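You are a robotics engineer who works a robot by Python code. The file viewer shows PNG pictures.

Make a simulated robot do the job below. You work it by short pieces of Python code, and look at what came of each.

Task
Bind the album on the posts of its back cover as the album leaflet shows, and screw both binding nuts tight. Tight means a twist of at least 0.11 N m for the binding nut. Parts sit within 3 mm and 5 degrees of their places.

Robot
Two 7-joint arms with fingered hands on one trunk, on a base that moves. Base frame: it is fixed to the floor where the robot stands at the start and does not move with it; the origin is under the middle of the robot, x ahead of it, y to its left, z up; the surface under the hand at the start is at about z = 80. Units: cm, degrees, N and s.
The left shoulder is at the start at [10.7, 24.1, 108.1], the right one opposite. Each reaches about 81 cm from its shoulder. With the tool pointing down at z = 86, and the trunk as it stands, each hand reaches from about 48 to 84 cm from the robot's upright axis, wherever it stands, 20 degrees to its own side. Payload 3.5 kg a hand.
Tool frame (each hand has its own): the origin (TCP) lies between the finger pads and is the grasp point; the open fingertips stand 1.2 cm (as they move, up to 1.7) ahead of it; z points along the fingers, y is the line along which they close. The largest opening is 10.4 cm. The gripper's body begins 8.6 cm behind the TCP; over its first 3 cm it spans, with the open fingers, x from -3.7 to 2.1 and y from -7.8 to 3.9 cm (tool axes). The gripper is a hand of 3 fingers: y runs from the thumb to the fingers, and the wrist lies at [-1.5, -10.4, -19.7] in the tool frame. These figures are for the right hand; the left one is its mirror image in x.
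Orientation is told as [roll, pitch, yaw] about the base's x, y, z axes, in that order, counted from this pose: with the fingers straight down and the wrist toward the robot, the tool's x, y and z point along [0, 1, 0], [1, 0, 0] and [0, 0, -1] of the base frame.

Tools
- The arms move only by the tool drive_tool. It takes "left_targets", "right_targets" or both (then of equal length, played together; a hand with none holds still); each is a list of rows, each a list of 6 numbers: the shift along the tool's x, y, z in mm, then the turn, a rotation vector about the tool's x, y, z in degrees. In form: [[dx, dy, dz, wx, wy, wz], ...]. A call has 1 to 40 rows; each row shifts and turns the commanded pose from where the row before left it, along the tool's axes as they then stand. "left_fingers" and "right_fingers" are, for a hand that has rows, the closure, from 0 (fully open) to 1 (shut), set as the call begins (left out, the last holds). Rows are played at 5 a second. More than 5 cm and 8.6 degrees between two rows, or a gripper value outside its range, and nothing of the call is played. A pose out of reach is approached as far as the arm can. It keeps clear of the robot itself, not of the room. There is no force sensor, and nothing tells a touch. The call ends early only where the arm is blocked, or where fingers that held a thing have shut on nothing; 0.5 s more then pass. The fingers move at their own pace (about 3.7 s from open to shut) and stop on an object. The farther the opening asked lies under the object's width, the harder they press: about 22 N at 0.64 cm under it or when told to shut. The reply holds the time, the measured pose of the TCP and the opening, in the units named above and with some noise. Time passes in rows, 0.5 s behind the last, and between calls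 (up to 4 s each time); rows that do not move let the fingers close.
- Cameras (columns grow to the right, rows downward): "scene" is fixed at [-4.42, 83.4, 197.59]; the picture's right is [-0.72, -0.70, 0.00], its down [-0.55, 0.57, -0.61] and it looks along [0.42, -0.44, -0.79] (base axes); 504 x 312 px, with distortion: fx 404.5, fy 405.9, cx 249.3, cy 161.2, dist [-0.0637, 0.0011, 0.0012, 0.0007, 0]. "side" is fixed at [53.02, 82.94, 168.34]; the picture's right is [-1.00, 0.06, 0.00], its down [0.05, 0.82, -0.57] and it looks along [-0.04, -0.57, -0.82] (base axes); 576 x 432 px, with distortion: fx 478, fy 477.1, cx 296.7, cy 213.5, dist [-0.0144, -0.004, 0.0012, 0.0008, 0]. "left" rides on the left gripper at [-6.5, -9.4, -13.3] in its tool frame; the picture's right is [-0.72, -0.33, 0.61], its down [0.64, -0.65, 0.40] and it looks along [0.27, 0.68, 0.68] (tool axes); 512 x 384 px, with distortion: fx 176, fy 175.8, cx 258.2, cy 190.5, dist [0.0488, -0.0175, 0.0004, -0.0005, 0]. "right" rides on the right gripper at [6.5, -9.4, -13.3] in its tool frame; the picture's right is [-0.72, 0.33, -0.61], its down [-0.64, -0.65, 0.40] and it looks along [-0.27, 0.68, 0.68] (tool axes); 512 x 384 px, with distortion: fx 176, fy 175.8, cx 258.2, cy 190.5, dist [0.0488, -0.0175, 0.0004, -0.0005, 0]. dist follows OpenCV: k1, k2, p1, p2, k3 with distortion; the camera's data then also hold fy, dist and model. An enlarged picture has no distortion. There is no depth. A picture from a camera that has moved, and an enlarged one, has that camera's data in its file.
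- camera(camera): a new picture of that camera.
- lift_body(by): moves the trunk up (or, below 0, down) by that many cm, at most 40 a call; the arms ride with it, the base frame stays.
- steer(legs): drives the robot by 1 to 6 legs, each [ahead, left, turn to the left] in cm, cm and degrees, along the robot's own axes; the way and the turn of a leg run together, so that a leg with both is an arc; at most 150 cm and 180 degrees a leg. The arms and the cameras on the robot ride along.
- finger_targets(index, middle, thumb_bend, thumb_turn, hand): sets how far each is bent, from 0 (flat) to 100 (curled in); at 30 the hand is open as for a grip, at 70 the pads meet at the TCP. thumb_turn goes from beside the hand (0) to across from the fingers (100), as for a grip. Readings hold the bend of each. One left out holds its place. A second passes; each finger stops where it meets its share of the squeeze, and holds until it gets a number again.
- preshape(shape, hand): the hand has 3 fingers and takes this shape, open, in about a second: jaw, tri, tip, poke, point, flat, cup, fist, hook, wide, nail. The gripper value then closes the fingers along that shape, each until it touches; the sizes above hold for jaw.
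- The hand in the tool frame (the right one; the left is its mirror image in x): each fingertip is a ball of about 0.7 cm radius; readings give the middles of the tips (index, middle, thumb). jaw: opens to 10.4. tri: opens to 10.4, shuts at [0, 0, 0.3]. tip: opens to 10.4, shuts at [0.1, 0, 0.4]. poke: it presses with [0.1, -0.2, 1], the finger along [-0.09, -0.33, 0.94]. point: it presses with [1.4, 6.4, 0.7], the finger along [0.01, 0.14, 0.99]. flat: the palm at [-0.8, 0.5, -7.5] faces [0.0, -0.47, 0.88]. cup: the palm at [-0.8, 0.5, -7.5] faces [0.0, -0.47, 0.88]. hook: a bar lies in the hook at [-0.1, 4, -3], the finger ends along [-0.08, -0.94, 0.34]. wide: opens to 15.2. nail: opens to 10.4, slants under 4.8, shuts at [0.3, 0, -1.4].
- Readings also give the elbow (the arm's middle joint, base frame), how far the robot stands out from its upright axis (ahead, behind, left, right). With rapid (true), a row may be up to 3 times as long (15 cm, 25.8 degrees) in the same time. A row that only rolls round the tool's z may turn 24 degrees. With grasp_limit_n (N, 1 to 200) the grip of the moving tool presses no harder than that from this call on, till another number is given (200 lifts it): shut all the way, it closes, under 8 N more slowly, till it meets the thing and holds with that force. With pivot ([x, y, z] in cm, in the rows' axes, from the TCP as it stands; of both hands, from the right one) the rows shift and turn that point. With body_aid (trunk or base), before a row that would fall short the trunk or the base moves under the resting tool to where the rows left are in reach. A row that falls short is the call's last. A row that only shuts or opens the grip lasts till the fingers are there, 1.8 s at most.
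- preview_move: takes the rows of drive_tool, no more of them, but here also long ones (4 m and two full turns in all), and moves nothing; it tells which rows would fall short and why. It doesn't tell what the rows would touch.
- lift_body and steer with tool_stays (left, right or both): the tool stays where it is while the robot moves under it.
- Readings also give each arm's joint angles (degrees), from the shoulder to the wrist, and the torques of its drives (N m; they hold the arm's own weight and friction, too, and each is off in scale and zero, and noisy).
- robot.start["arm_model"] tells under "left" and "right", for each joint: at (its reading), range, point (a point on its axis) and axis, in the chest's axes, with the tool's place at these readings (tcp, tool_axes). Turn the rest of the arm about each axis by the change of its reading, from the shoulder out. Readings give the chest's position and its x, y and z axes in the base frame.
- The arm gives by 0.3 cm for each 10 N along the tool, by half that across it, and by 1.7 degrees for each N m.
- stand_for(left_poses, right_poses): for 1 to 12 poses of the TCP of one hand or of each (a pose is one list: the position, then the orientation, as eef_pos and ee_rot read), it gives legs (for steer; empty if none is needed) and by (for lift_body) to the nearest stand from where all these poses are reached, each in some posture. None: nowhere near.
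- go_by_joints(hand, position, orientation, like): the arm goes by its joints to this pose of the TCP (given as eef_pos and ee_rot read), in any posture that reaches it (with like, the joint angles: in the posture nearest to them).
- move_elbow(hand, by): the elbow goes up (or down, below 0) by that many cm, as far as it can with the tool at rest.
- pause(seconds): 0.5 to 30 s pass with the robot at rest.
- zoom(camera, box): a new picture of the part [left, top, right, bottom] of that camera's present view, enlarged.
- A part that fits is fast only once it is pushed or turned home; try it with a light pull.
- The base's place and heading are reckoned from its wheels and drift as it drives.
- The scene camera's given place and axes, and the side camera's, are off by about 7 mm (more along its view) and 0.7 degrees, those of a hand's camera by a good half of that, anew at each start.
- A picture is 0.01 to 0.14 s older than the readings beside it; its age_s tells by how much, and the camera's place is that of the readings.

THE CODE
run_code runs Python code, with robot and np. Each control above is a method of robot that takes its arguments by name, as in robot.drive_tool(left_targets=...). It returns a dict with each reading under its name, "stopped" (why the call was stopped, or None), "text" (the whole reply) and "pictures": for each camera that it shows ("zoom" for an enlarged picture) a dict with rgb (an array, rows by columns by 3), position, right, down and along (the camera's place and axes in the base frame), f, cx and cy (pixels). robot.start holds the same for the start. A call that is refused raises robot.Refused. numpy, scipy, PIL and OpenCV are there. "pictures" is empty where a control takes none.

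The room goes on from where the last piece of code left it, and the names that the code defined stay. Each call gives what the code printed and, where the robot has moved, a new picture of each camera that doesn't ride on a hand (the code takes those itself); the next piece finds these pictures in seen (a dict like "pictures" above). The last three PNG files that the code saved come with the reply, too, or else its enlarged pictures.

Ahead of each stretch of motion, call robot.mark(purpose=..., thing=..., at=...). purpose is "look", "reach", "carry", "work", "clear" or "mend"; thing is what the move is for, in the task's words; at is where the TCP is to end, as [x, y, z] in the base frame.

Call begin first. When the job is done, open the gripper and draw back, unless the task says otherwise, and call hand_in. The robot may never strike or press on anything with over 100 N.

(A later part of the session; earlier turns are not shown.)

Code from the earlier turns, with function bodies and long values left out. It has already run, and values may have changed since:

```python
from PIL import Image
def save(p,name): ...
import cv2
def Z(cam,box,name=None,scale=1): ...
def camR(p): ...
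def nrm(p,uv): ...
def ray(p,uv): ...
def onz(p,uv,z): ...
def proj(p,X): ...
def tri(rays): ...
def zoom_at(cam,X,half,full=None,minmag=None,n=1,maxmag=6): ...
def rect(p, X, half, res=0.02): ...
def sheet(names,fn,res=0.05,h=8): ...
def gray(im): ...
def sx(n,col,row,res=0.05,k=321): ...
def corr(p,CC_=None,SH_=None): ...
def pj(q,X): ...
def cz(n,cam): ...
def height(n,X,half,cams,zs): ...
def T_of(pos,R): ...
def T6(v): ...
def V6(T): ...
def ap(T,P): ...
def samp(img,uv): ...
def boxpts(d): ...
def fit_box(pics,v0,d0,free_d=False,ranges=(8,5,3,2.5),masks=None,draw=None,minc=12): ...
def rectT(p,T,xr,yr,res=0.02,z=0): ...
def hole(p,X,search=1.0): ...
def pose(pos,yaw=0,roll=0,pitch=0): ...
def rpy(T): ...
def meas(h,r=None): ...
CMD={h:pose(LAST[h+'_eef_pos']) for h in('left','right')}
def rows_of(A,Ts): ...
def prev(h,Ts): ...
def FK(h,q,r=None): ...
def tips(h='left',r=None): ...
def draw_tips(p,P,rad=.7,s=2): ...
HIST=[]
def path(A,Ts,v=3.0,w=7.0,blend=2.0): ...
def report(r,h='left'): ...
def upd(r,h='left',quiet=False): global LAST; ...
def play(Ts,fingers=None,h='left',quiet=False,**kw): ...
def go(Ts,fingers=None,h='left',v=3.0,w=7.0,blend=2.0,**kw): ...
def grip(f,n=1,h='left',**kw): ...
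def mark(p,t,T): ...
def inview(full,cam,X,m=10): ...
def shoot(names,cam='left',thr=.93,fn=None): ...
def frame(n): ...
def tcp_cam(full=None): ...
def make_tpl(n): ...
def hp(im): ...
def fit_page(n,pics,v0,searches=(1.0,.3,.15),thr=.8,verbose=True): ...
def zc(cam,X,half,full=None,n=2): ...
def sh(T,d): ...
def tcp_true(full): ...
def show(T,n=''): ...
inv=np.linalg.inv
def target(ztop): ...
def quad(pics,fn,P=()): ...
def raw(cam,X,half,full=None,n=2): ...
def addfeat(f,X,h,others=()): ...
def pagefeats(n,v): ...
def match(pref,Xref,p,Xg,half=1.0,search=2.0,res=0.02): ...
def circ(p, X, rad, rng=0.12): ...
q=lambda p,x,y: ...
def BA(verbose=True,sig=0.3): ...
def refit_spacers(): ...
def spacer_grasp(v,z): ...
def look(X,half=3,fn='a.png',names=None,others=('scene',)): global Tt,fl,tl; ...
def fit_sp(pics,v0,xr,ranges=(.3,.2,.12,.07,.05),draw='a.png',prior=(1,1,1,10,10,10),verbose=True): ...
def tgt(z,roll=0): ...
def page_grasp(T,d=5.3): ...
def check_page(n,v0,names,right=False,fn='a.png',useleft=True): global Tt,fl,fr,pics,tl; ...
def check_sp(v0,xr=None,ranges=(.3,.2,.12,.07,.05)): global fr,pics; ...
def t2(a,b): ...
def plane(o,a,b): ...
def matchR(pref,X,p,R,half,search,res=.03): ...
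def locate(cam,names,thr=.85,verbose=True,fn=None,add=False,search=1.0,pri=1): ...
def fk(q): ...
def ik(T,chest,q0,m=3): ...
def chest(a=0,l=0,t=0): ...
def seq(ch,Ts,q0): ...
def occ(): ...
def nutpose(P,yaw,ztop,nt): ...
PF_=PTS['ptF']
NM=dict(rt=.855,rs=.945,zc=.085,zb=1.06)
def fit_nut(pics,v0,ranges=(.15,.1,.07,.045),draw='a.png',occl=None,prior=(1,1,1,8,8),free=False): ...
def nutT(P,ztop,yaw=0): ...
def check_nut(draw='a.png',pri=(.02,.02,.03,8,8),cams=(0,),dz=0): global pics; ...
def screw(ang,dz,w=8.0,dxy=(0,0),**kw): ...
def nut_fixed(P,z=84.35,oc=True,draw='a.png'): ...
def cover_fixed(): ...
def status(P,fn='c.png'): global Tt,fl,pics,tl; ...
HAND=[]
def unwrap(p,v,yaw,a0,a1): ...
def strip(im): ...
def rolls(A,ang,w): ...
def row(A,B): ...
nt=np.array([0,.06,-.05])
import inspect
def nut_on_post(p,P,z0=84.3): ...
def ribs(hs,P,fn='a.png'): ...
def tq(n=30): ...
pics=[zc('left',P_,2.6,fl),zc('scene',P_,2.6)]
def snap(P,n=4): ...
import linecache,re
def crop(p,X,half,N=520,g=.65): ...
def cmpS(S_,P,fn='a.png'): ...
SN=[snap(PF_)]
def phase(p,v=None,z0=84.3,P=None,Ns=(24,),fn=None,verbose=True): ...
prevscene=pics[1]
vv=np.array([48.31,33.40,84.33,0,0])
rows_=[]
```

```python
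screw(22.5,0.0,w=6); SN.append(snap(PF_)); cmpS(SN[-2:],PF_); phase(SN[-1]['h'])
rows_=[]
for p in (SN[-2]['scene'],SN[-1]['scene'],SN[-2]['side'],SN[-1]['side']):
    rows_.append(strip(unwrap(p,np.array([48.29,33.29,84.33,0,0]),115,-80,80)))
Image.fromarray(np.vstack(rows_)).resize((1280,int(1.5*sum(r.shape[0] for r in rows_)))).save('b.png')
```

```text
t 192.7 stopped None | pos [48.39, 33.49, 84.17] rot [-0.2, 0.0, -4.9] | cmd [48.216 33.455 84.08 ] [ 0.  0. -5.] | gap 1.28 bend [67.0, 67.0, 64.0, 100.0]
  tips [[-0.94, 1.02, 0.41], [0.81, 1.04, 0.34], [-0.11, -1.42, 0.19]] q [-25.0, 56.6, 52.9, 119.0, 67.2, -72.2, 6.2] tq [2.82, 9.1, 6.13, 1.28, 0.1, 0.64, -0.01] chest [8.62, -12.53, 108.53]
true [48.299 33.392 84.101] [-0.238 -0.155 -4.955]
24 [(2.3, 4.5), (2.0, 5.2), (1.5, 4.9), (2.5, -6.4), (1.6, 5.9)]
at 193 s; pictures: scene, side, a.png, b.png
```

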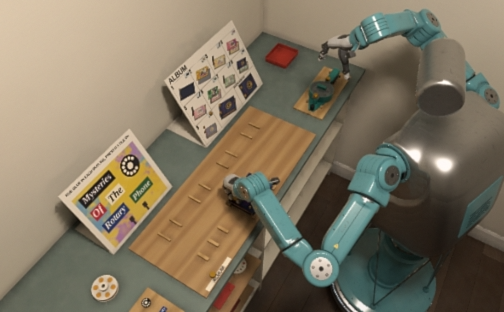

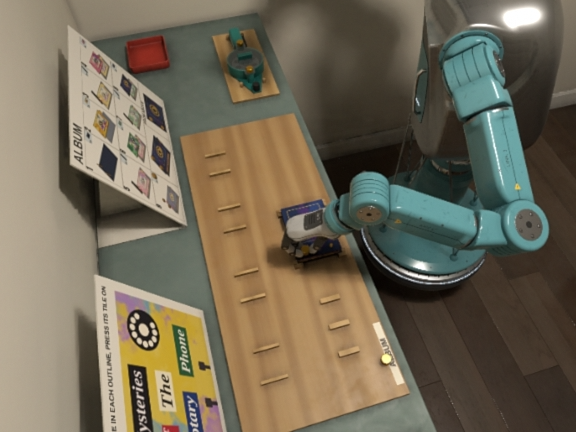

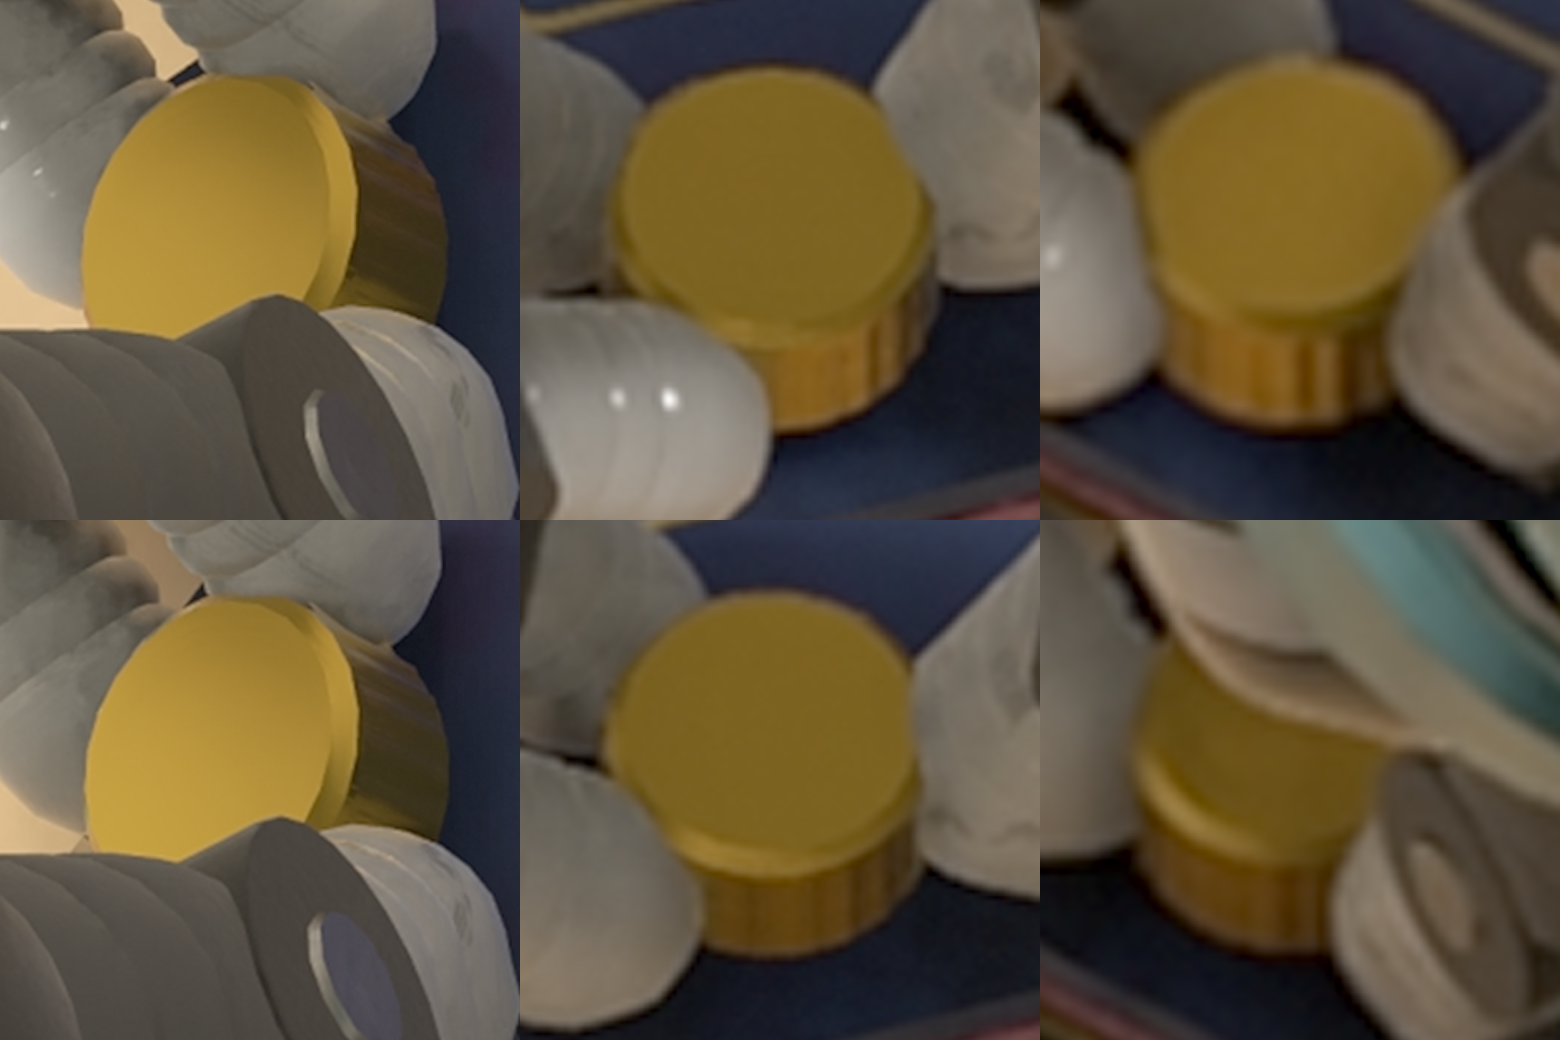

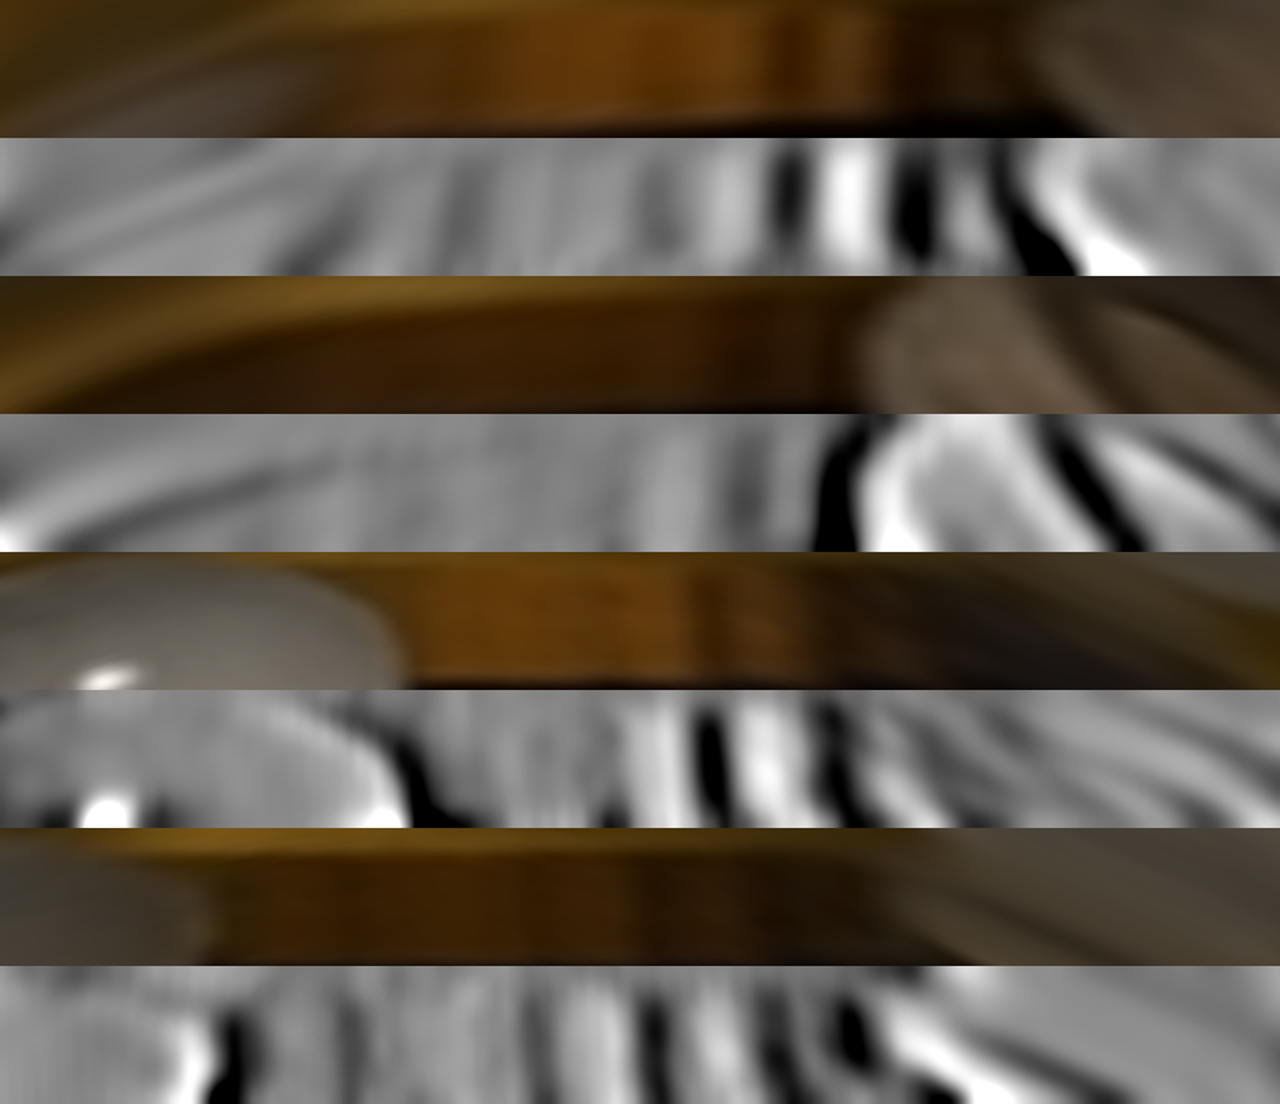

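```python
screw(69,0.0); SN.append(snap(PF_)); phase(SN[-1]['h']); status(PF_)
for i,h in enumerate(HAND):
    p=corr(h); print(i,np.degrees(np.arctan2(p['position'][1]-33.4,p['position'][0]-48.3)).round())
```

```text
t 195.1 stopped None | pos [48.31, 33.42, 84.27] rot [0.0, -0.1, -74.0] | cmd [48.259 33.507 84.08 ] [  0.   0. -74.] | gap 1.26 bend [67.0, 67.0, 64.0, 100.0]
  tips [[-0.94, 1.02, 0.41], [0.81, 1.04, 0.34], [0.03, -1.43, 0.13]] q [-15.2, 76.6, 35.4, 86.2, 113.8, -85.1, -75.7] tq [5.46, 12.14, 6.16, 0.29, 0.74, 0.19, -0.02] chest [8.62, -12.52, 108.52]
true [48.281 33.419 84.214] [  0.046  -0.117 -73.979]
24 [(1.6, 6.4), (3.3, 2.0), (1.9, 2.1), (2.6, 7.2), (1.3, 4.0)]
true [48.281 33.418 84.214] [  0.046  -0.118 -73.979]
["left joints allow a turn about the tool's z of: [110.0, -260.0]"]
0 -128.0
1 144.0
2 55.0
3 -45.0
4 -45.0
5 -132.0
6 -132.0
7 142.0
8 55.0
9 -127.0
10 142.0
at 195 s; pictures: scene, side, c.png
```

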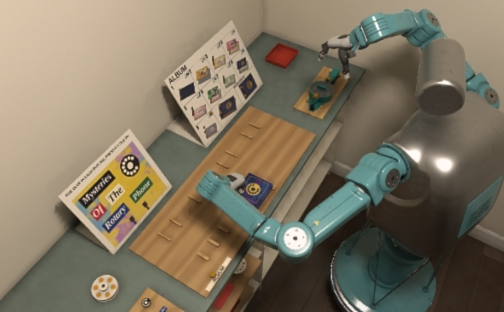

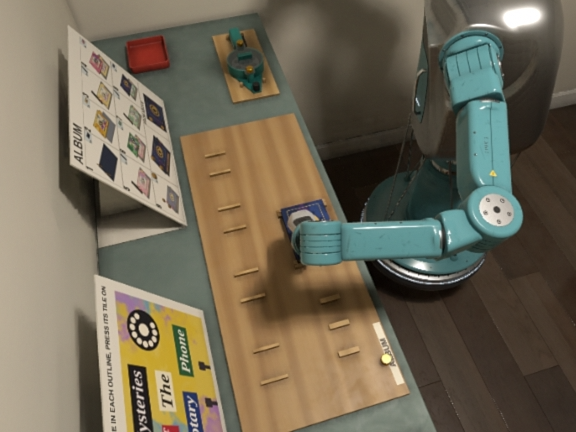

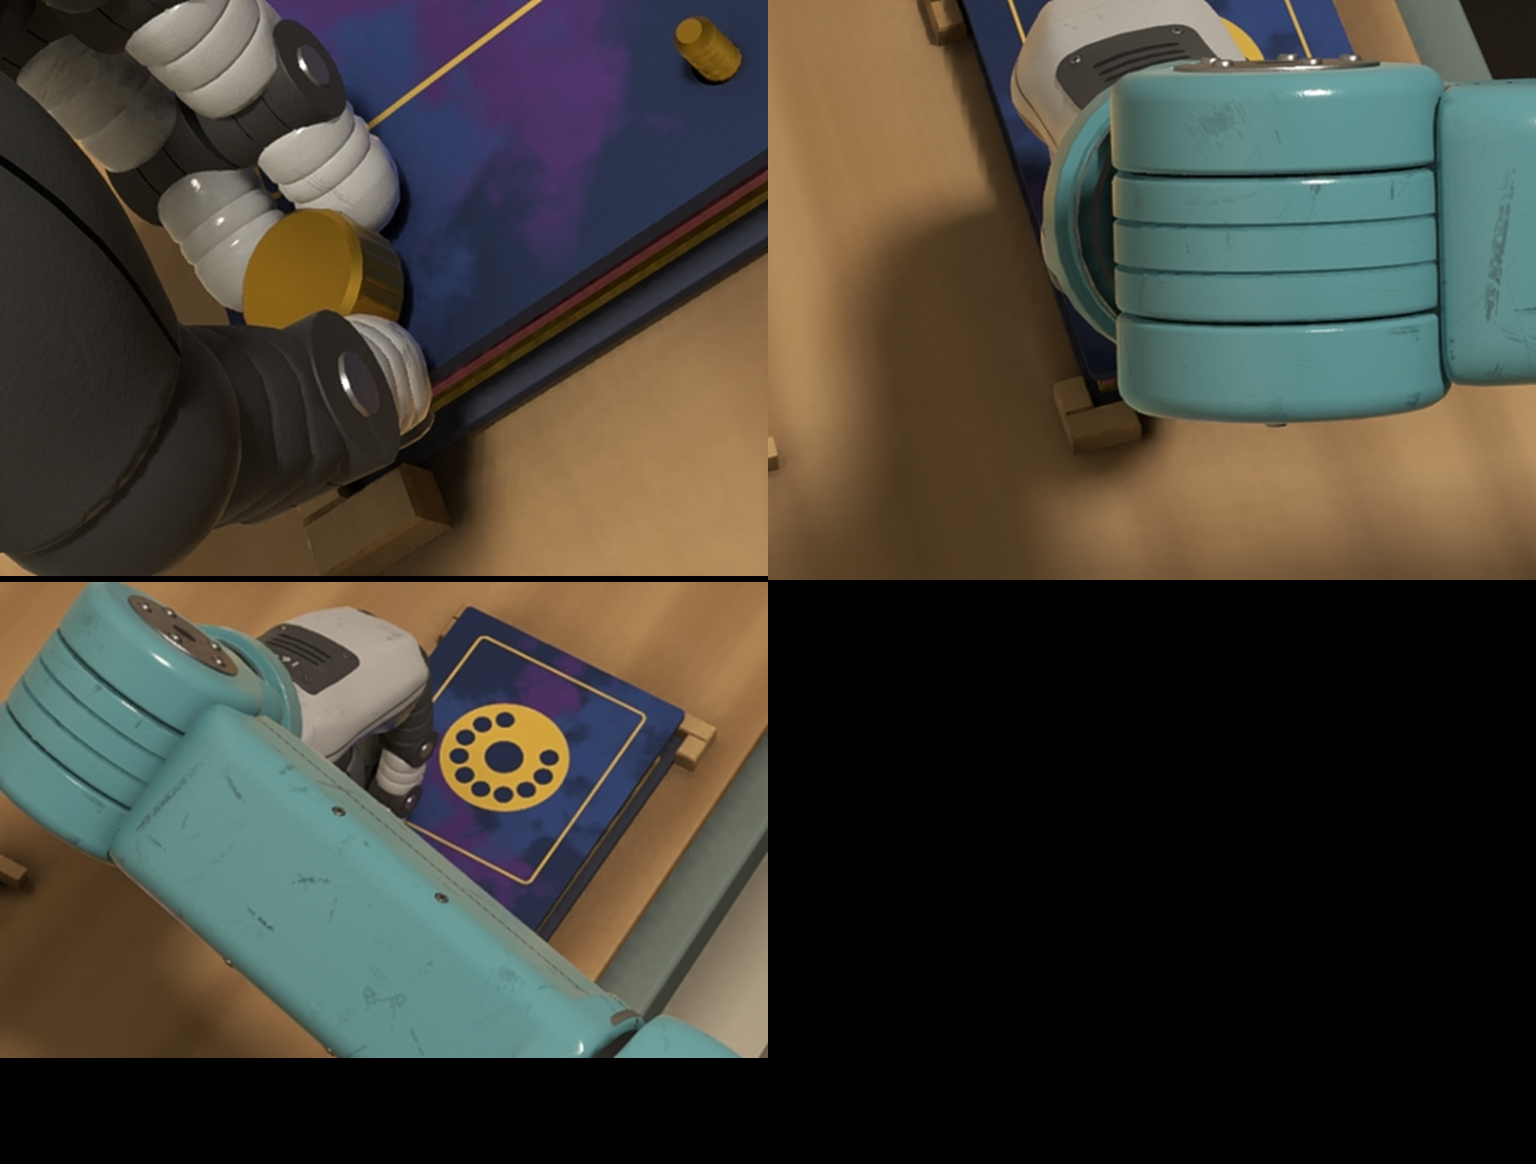

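```python
ims=[]
for i in (1,7,10):
    p=corr(HAND[i]); print(p['rgb'].shape,p['position'])
    im=(255*(p['rgb']/255.)**.6).astype(np.uint8); ims.append(cv2.resize(im[0:384,140:512],None,fx=2,fy=2,interpolation=cv2.INTER_CUBIC))
Image.fromarray(np.hstack(ims)).save('a.png')
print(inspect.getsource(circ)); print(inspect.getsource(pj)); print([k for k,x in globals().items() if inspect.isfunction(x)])
```

```text
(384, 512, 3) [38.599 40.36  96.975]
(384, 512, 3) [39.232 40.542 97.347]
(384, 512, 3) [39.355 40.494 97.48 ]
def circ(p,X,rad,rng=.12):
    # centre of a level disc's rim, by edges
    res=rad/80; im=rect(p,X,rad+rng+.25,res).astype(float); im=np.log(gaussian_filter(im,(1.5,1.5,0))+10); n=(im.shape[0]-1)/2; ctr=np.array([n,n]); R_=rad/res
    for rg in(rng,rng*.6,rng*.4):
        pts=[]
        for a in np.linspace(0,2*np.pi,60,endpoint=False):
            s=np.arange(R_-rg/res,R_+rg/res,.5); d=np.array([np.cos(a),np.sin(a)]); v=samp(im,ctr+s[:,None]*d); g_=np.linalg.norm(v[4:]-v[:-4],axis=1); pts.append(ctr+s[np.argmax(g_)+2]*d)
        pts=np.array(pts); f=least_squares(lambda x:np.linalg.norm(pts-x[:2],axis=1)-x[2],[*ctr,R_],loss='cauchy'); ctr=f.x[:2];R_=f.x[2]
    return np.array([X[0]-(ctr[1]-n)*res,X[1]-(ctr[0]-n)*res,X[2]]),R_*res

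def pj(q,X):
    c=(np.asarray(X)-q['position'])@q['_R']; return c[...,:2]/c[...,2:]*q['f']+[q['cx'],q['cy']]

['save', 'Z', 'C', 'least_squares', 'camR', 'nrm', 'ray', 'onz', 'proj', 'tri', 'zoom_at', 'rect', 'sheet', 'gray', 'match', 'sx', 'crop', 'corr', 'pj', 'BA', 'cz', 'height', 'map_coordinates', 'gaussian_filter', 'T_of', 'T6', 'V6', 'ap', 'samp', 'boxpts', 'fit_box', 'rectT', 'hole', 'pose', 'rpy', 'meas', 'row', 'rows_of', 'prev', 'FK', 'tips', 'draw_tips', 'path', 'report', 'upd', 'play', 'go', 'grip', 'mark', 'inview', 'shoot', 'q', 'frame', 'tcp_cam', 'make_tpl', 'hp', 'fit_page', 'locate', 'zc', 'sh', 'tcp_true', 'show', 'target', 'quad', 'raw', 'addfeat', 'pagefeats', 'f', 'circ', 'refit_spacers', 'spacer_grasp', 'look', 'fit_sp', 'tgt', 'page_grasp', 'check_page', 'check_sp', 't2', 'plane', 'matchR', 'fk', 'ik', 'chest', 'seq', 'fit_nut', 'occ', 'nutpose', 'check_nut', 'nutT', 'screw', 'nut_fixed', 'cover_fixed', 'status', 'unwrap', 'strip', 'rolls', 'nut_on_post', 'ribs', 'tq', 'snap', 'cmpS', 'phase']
at 195 s; pictures: none, as the robot has not moved
```

View a.png

```text
The path a.png is not an absolute path, it should start with `/`. Maybe you meant /a.png?
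```

```python
Image.fromarray(np.hstack(ims[1:])).save('a.png'); Image.fromarray(ims[0]).save('b.png')
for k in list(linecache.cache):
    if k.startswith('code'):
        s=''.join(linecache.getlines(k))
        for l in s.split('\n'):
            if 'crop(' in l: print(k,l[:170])
```

```text
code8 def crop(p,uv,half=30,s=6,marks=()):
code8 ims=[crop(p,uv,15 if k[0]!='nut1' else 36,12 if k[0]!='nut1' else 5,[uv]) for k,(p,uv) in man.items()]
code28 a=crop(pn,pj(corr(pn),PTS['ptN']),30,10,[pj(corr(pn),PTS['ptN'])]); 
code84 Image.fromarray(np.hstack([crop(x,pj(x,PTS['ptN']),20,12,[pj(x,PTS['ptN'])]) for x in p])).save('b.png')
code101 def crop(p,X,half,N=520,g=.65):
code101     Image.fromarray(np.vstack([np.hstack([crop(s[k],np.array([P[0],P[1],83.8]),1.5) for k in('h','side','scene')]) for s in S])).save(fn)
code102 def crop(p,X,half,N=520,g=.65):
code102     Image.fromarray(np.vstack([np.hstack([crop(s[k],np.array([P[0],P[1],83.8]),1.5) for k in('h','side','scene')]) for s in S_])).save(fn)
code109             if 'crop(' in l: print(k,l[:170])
at 195 s; pictures: a.png, b.png
```

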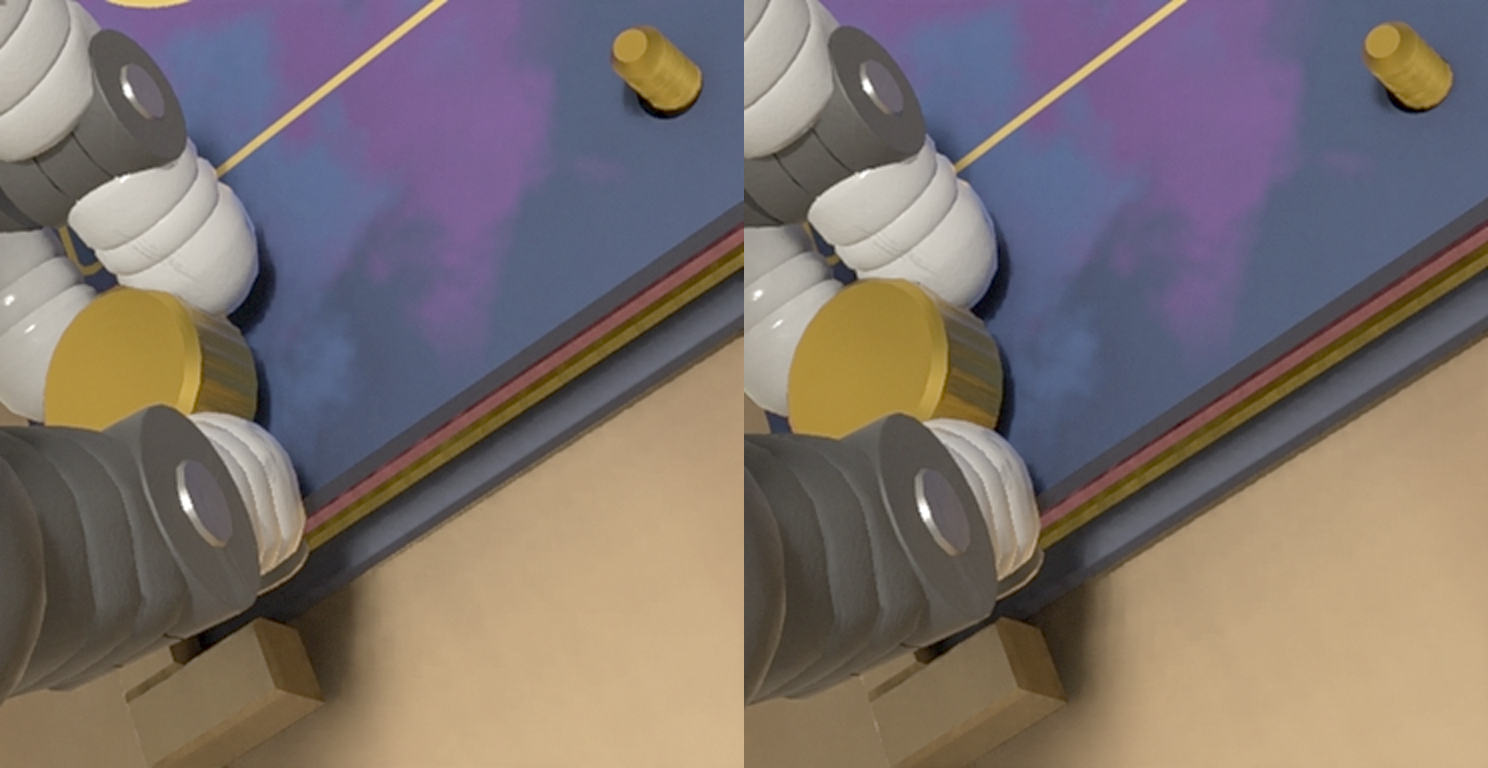

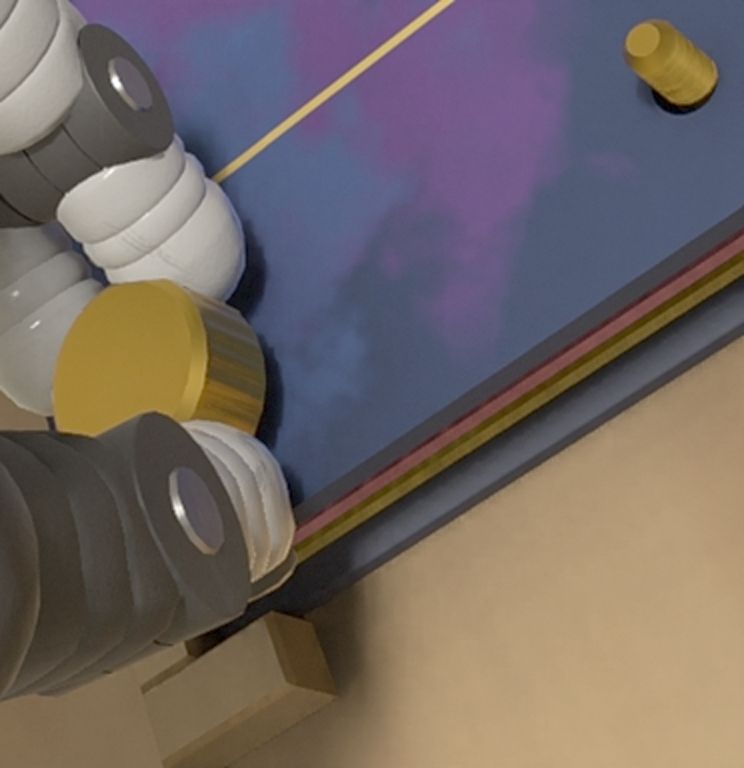

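```python
import io,contextlib
def quiet(f,*a,**k):
    with contextlib.redirect_stdout(io.StringIO()): return f(*a,**k)
def rayp(p,uv): d=p['_R']@np.array([(uv[0]-p['cx'])/p['f'],(uv[1]-p['cy'])/p['f'],1]); return d/np.linalg.norm(d)
def onZ(p,uv,z): d=rayp(p,uv); return p['position']+d*(z-p['position'][2])/d[2]
for i,uv in ((1,(642,41)),(7,(630,46)),(10,(638,42))):
    p=corr(HAND[i]); X=onZ(p,(140+uv[0]/2,uv[1]/2),83.755); Xn,rr=circ(p,X,.19,.05)
    v=quiet(fit_nut,[p],[48.29,33.4,84.3,0,0],ranges=(.25,.15,.1,.07,.045),prior=(.3,.3,.3,5,5),draw=None)
    d=v[:3]-p['position']; d/=-d[2]
    # back cover edge
    E=[]
    for u in range(345,505,8):
        y0=(585+(330-585)*((u-140)*2-350)/(744-350))/2; s=np.arange(-12,12,.25); pr_=samp(p['rgb'].astype(float),np.stack([u+0*s,y0+s],-1))[:,0]; g_=pr_[4:]-pr_[:-4]; w=np.clip(g_-.5*g_.max(),0,None); E.append(onZ(p,(u,y0+w@s[2:-2]/w.sum()),80.8))
    E=np.array(E); k=np.polyfit(E[:,0],E[:,1],1); a=np.arctan(k[0]); ex=np.array([np.cos(a),np.sin(a),0]); ey=np.array([-ex[1],ex[0],0])
    t=(5.6-(v[:3]-Xn)@ex)/(d@ex); t2=-((v[:3]-Xn)@ey)/(d@ey)
    print(i,'near',Xn,round(rr,3),'nut',v,'yaw',np.degrees(a).round(2),'edge dist',((E.mean(0)-Xn)@ey).round(3),'z by spacing',(v[2]-t).round(3),'z by line',(v[2]-t2).round(3))
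for r_,C_ in HIST[-17:]: print(r_['clock'],np.round(rpy(C_)[2]),round(r_['left_eef_pos'][2]-r_['chest position'][2]+108.6-C_[2,3],2), r_['left_joint torques'])
```

```text
1 near [42.787 32.145 83.755] 0.157 nut [48.249 33.387 84.416  0.496  0.397] yaw 12.62 edge dist 1.305 z by spacing 84.418 z by line 84.389
7 near [42.809 32.157 83.755] 0.157 nut [48.641 33.117 83.742 -0.309 -1.029] yaw 12.43 edge dist 1.411 z by spacing 84.285 z by line 84.207
10 near [42.814 32.157 83.755] 0.158 nut [48.445 33.282 84.151  1.089 -0.831] yaw 12.32 edge dist 1.436 z by spacing 84.408 z by line 84.304
150.4 22.0 0.07 [-0.33, 8.23, 5.81, 1.8, -0.05, 0.55, 0.04]
154.4 105.0 0.04 [8.11, 7.4, 5.39, -1.05, -0.46, -0.53, -0.01]
156.0 105.0 -0.02 [7.68, 7.38, 5.41, -1.35, -0.47, -0.34, 0.09]
156.9 105.0 -0.05 [7.88, 8.04, 5.43, -1.51, -0.38, -0.41, 0.11]
159.9 15.0 0.2 [1.11, 7.45, 4.73, 1.1, 0.07, 0.42, 0.0]
162.9 -73.0 0.17 [4.14, 9.78, 5.2, 0.69, 0.45, 0.08, 0.03]
165.6 -161.0 0.19 [10.32, 6.19, 5.01, -2.12, 0.74, -0.15, -0.16]
170.8 100.0 0.06 [7.3, 7.9, 5.42, -1.3, -0.46, -0.37, 0.03]
172.2 100.0 0.13 [7.05, 9.03, 5.64, -1.0, -0.19, -0.41, 0.03]
175.0 12.0 0.26 [1.98, 8.84, 5.85, 0.86, -0.17, 0.77, 0.01]
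177.7 -74.0 0.23 [5.81, 12.16, 6.53, 0.89, 0.95, 0.83, -0.04]
180.6 -160.0 0.16 [10.09, 7.11, 5.48, -2.67, 0.5, -0.37, -0.11]
186.9 100.0 0.1 [7.88, 7.9, 5.24, -1.37, -0.44, -0.48, 0.0]
188.5 100.0 0.08 [7.49, 9.12, 5.6, -1.37, -0.51, -0.56, 0.1]
191.3 18.0 0.21 [2.17, 8.07, 6.33, 1.29, -0.41, 0.73, 0.04]
192.7 -5.0 0.16 [2.82, 9.1, 6.13, 1.28, 0.1, 0.64, -0.01]
195.1 -74.0 0.27 [5.46, 12.14, 6.16, 0.29, 0.74, 0.19, -0.02]
at 195 s; pictures: none, as the robot has not moved
```

```python
A=CMD['left'].copy(); mark('work','binding nut',sh(A,[0,0,.4]))
play([sh(A,[0,0,.2]),sh(A,[0,0,.4])]); status(PF_)
def two(fn='a.png',idx=(-2,-1)):
    Image.fromarray(np.hstack([cv2.resize((255*(HAND[i]['rgb']/255.)**.6).astype(np.uint8)[:,140:],None,fx=2,fy=2,interpolation=cv2.INTER_CUBIC) for i in idx])).save(fn)
two()
```

```text
t 196.0 stopped None | pos [48.24, 33.49, 84.65] rot [-0.1, -0.1, -73.8] | cmd [48.259 33.507 84.48 ] [  0.   0. -74.] | gap 1.34 bend [67.0, 67.0, 65.0, 100.0]
  tips [[-0.92, 1.09, 0.27], [0.9, 1.2, 0.27], [0.01, -1.35, 0.24]] q [-15.1, 76.6, 36.0, 86.3, 113.7, -85.6, -75.3] tq [5.59, 11.99, 6.93, 0.42, 0.68, 0.41, -0.05] chest [8.62, -12.52, 108.52]
true [48.168 33.606 84.515] [ -0.035  -0.142 -74.054]
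["left joints allow a turn about the tool's z of: [110.0, -260.0]"]
at 196 s; pictures: scene, side, c.png, a.png
```

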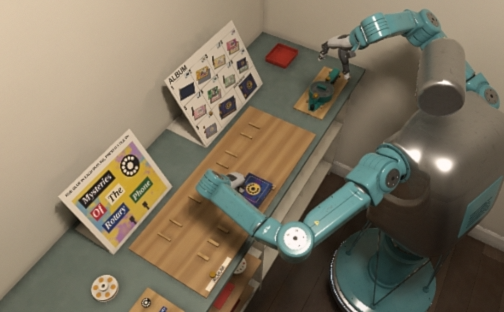

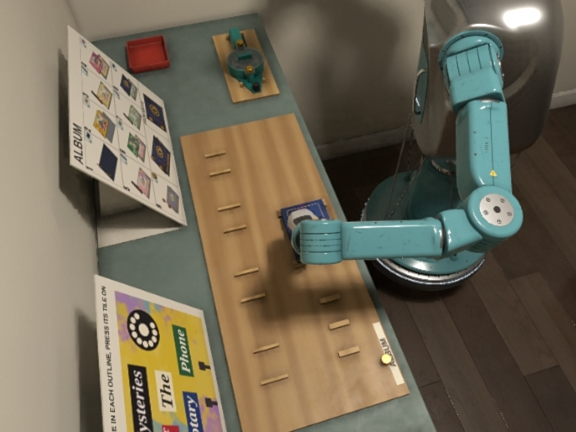

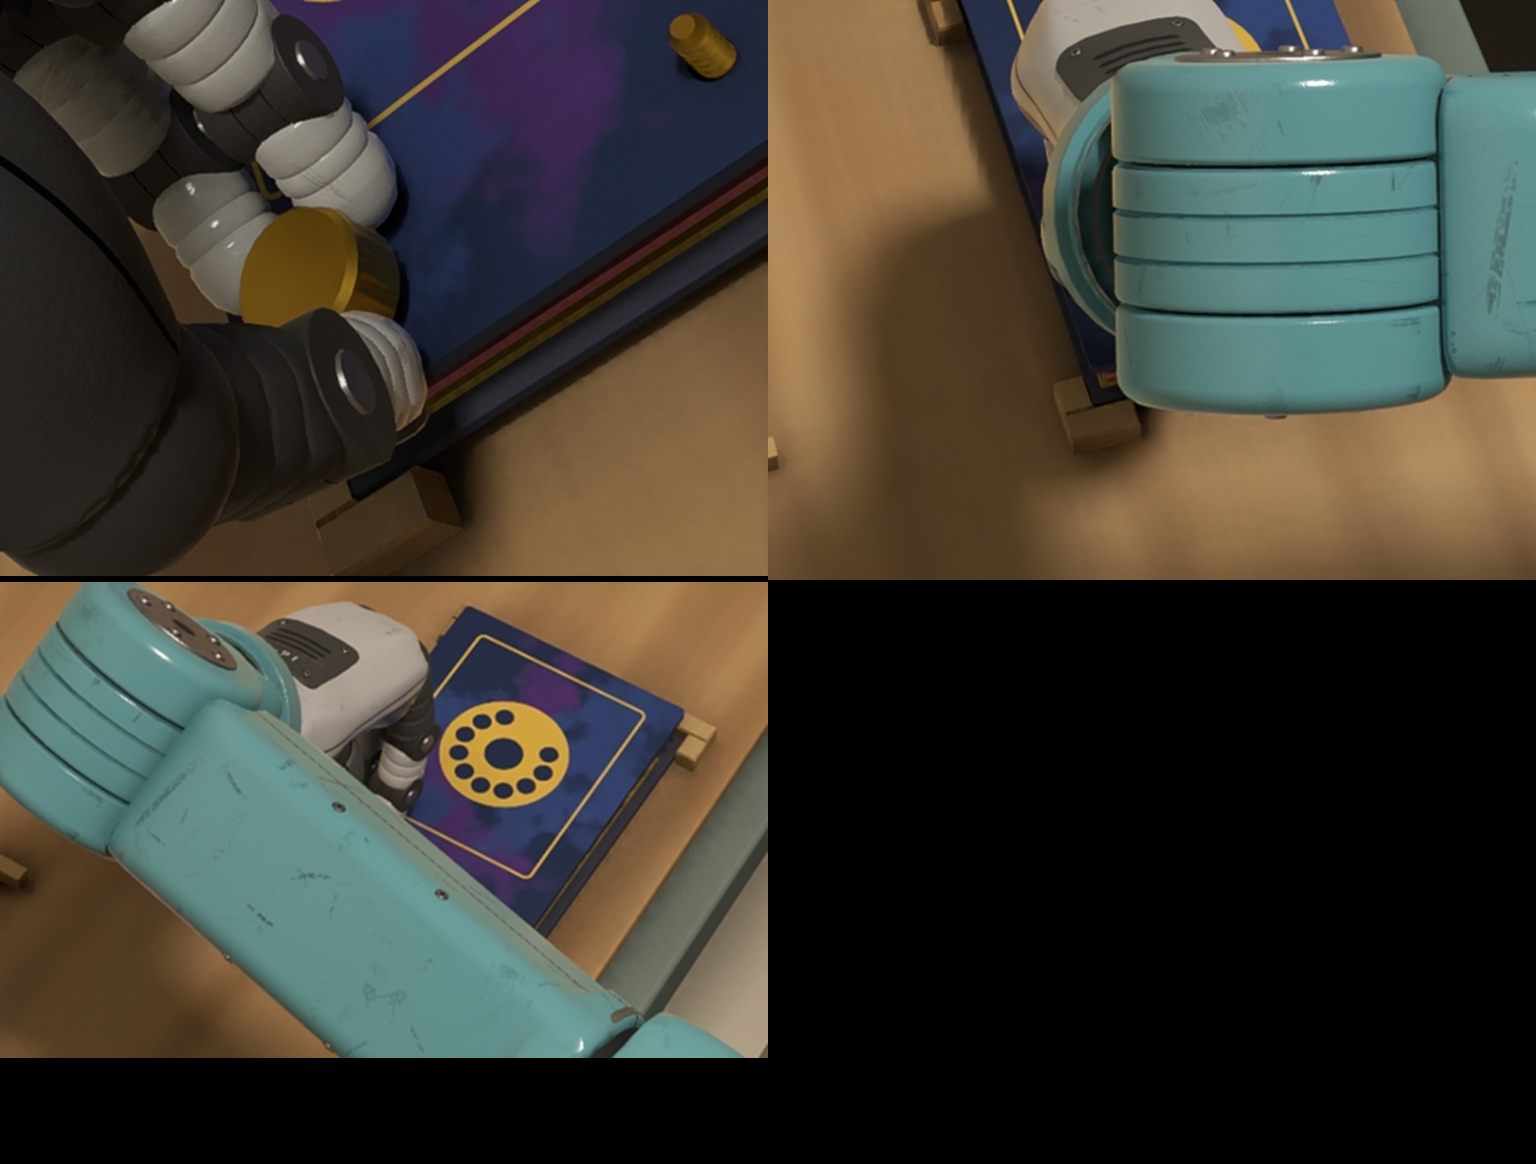

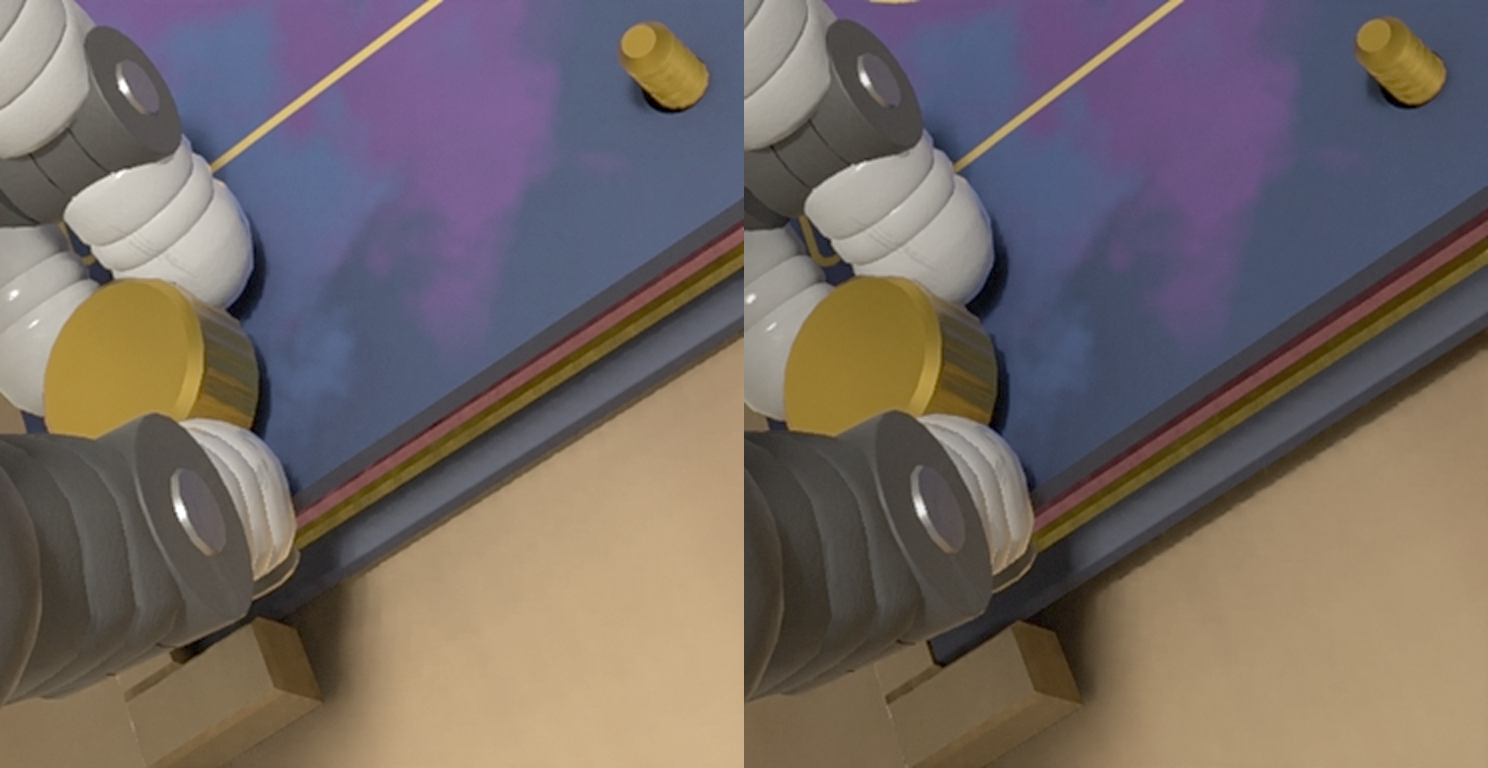

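```python
ps=[Z('left',[298,186,326,207]) for i in range(6)]; im=np.mean([p['rgb'] for p in ps],0)
Image.fromarray((255*(im/im.max())**.8).astype(np.uint8)).resize((1024,768),Image.LANCZOS).save('a.png')
rows_=[]
for i in (1,7,10,11):
    p=corr(HAND[i]); v=quiet(fit_nut,[p],[48.29,33.4,84.3+(i==11)*.3,0,0],ranges=(.25,.15,.1,.07,.045),prior=(.3,.3,.003,5,5),draw=None)
    rows_.append(crop(p,ap(T6([*v,0]),[-.9,-.1,-1.03]),.9,384,.45)); print(v)
Image.fromarray(np.hstack(rows_)).save('b.png')
```

```text
[48.334 33.319 84.301  0.284 -0.064]
[48.272 33.438 84.3    0.32   1.59 ]
[48.349 33.368 84.3    1.328 -0.118]
[48.289 33.484 84.6    2.534  0.613]
at 196 s; pictures: a.png, b.png
```

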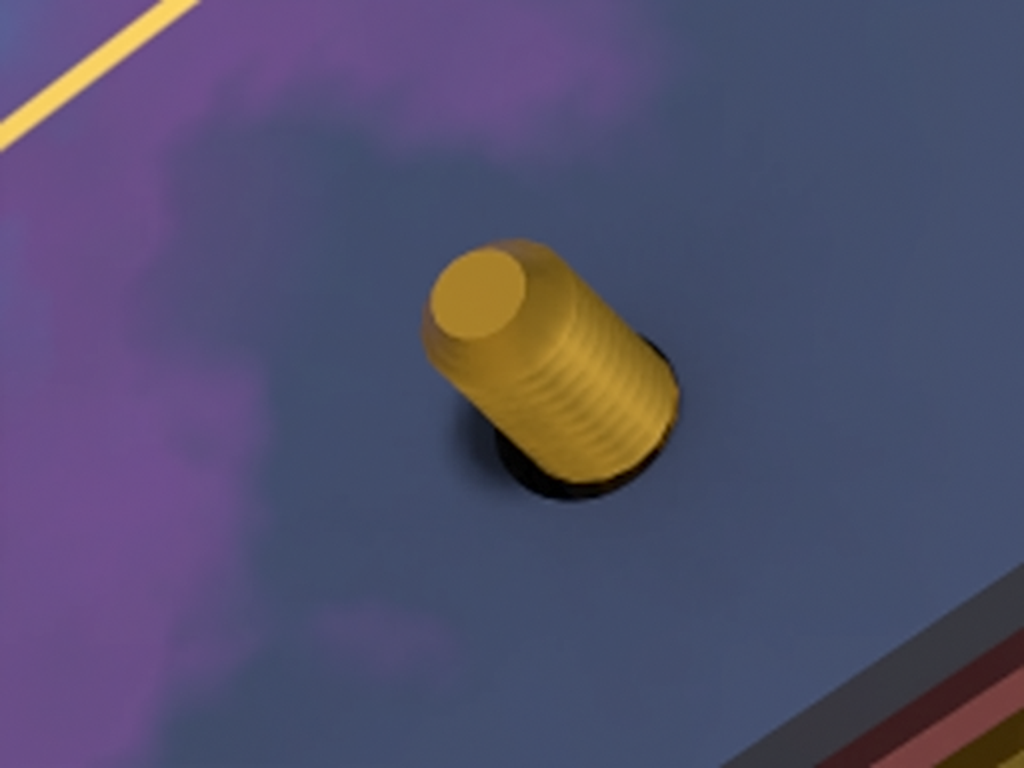

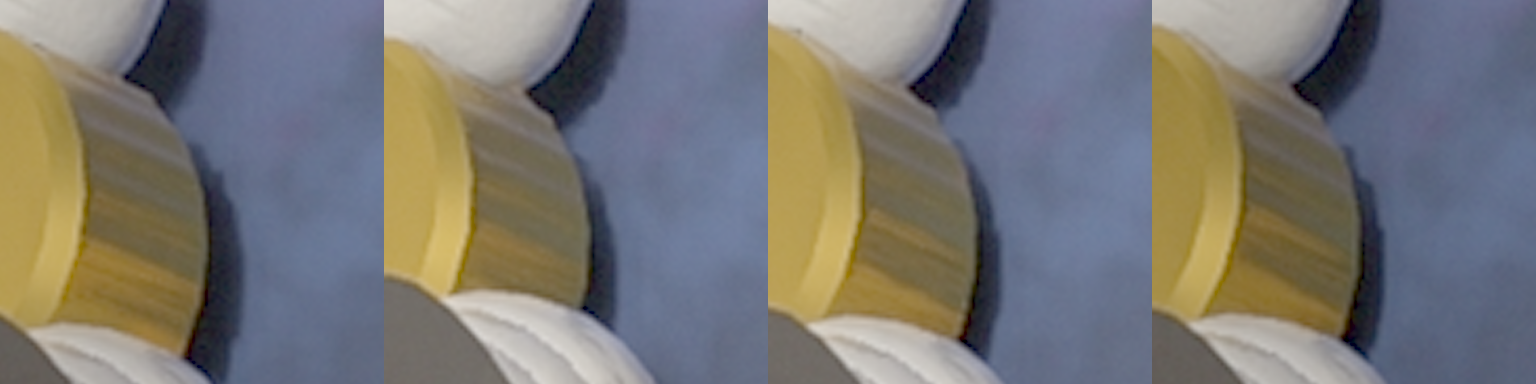

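```python
def screwTs(A,ang,dz,w=8.0,dxy=(0,0)):
    c=ap(A,nt+[0,0,.3]); n=1
    while True:
        pf=np.minimum(1,np.minimum(np.arange(1,n+1),np.arange(n,0,-1))/2.)
        if pf.sum()*w>=abs(ang): break
        n+=1
    return [T6([*(c+np.array([*dxy,-dz])*x),0,0,-ang*x])@T6([*-c,0,0,0])@A for x in np.cumsum(pf)/pf.sum()]
A=sh(CMD['left'],[0,0,-.45]); Ts=screwTs(A,97.5,.02); mark('work','binding nut',Ts[-1])
play([sh(A,[0,0,.2]),A]+Ts); SN.append(snap(PF_)); phase(SN[-1]['h']); status(PF_)
```

```text
t 199.6 stopped None | pos [48.3, 33.5, 84.21] rot [0.2, -0.1, -171.5] | cmd [48.335 33.458 84.01 ] [   0.     0.  -171.5] | gap 1.22 bend [67.0, 67.0, 64.0, 100.0]
  tips [[-0.91, 1.09, 0.38], [0.87, 1.13, 0.43], [-0.02, -1.41, 0.18]] q [-41.2, 119.2, 24.3, 73.3, 127.2, -99.8, -166.7] tq [10.9, 6.66, 4.62, -2.29, 0.12, -0.5, -0.04] chest [8.64, -12.53, 108.52]
true [48.373 33.24  84.232] [   0.231   -0.249 -171.477]
24 [(2.9, 4.6), (2.7, 4.8), (1.8, 5.3), (1.8, -4.7), (1.6, 5.4)]
true [48.373 33.24  84.232] [   0.231   -0.249 -171.477]
["left joints allow a turn about the tool's z of: [10.0, -260.0]"]
at 200 s; pictures: scene, side, c.png
```

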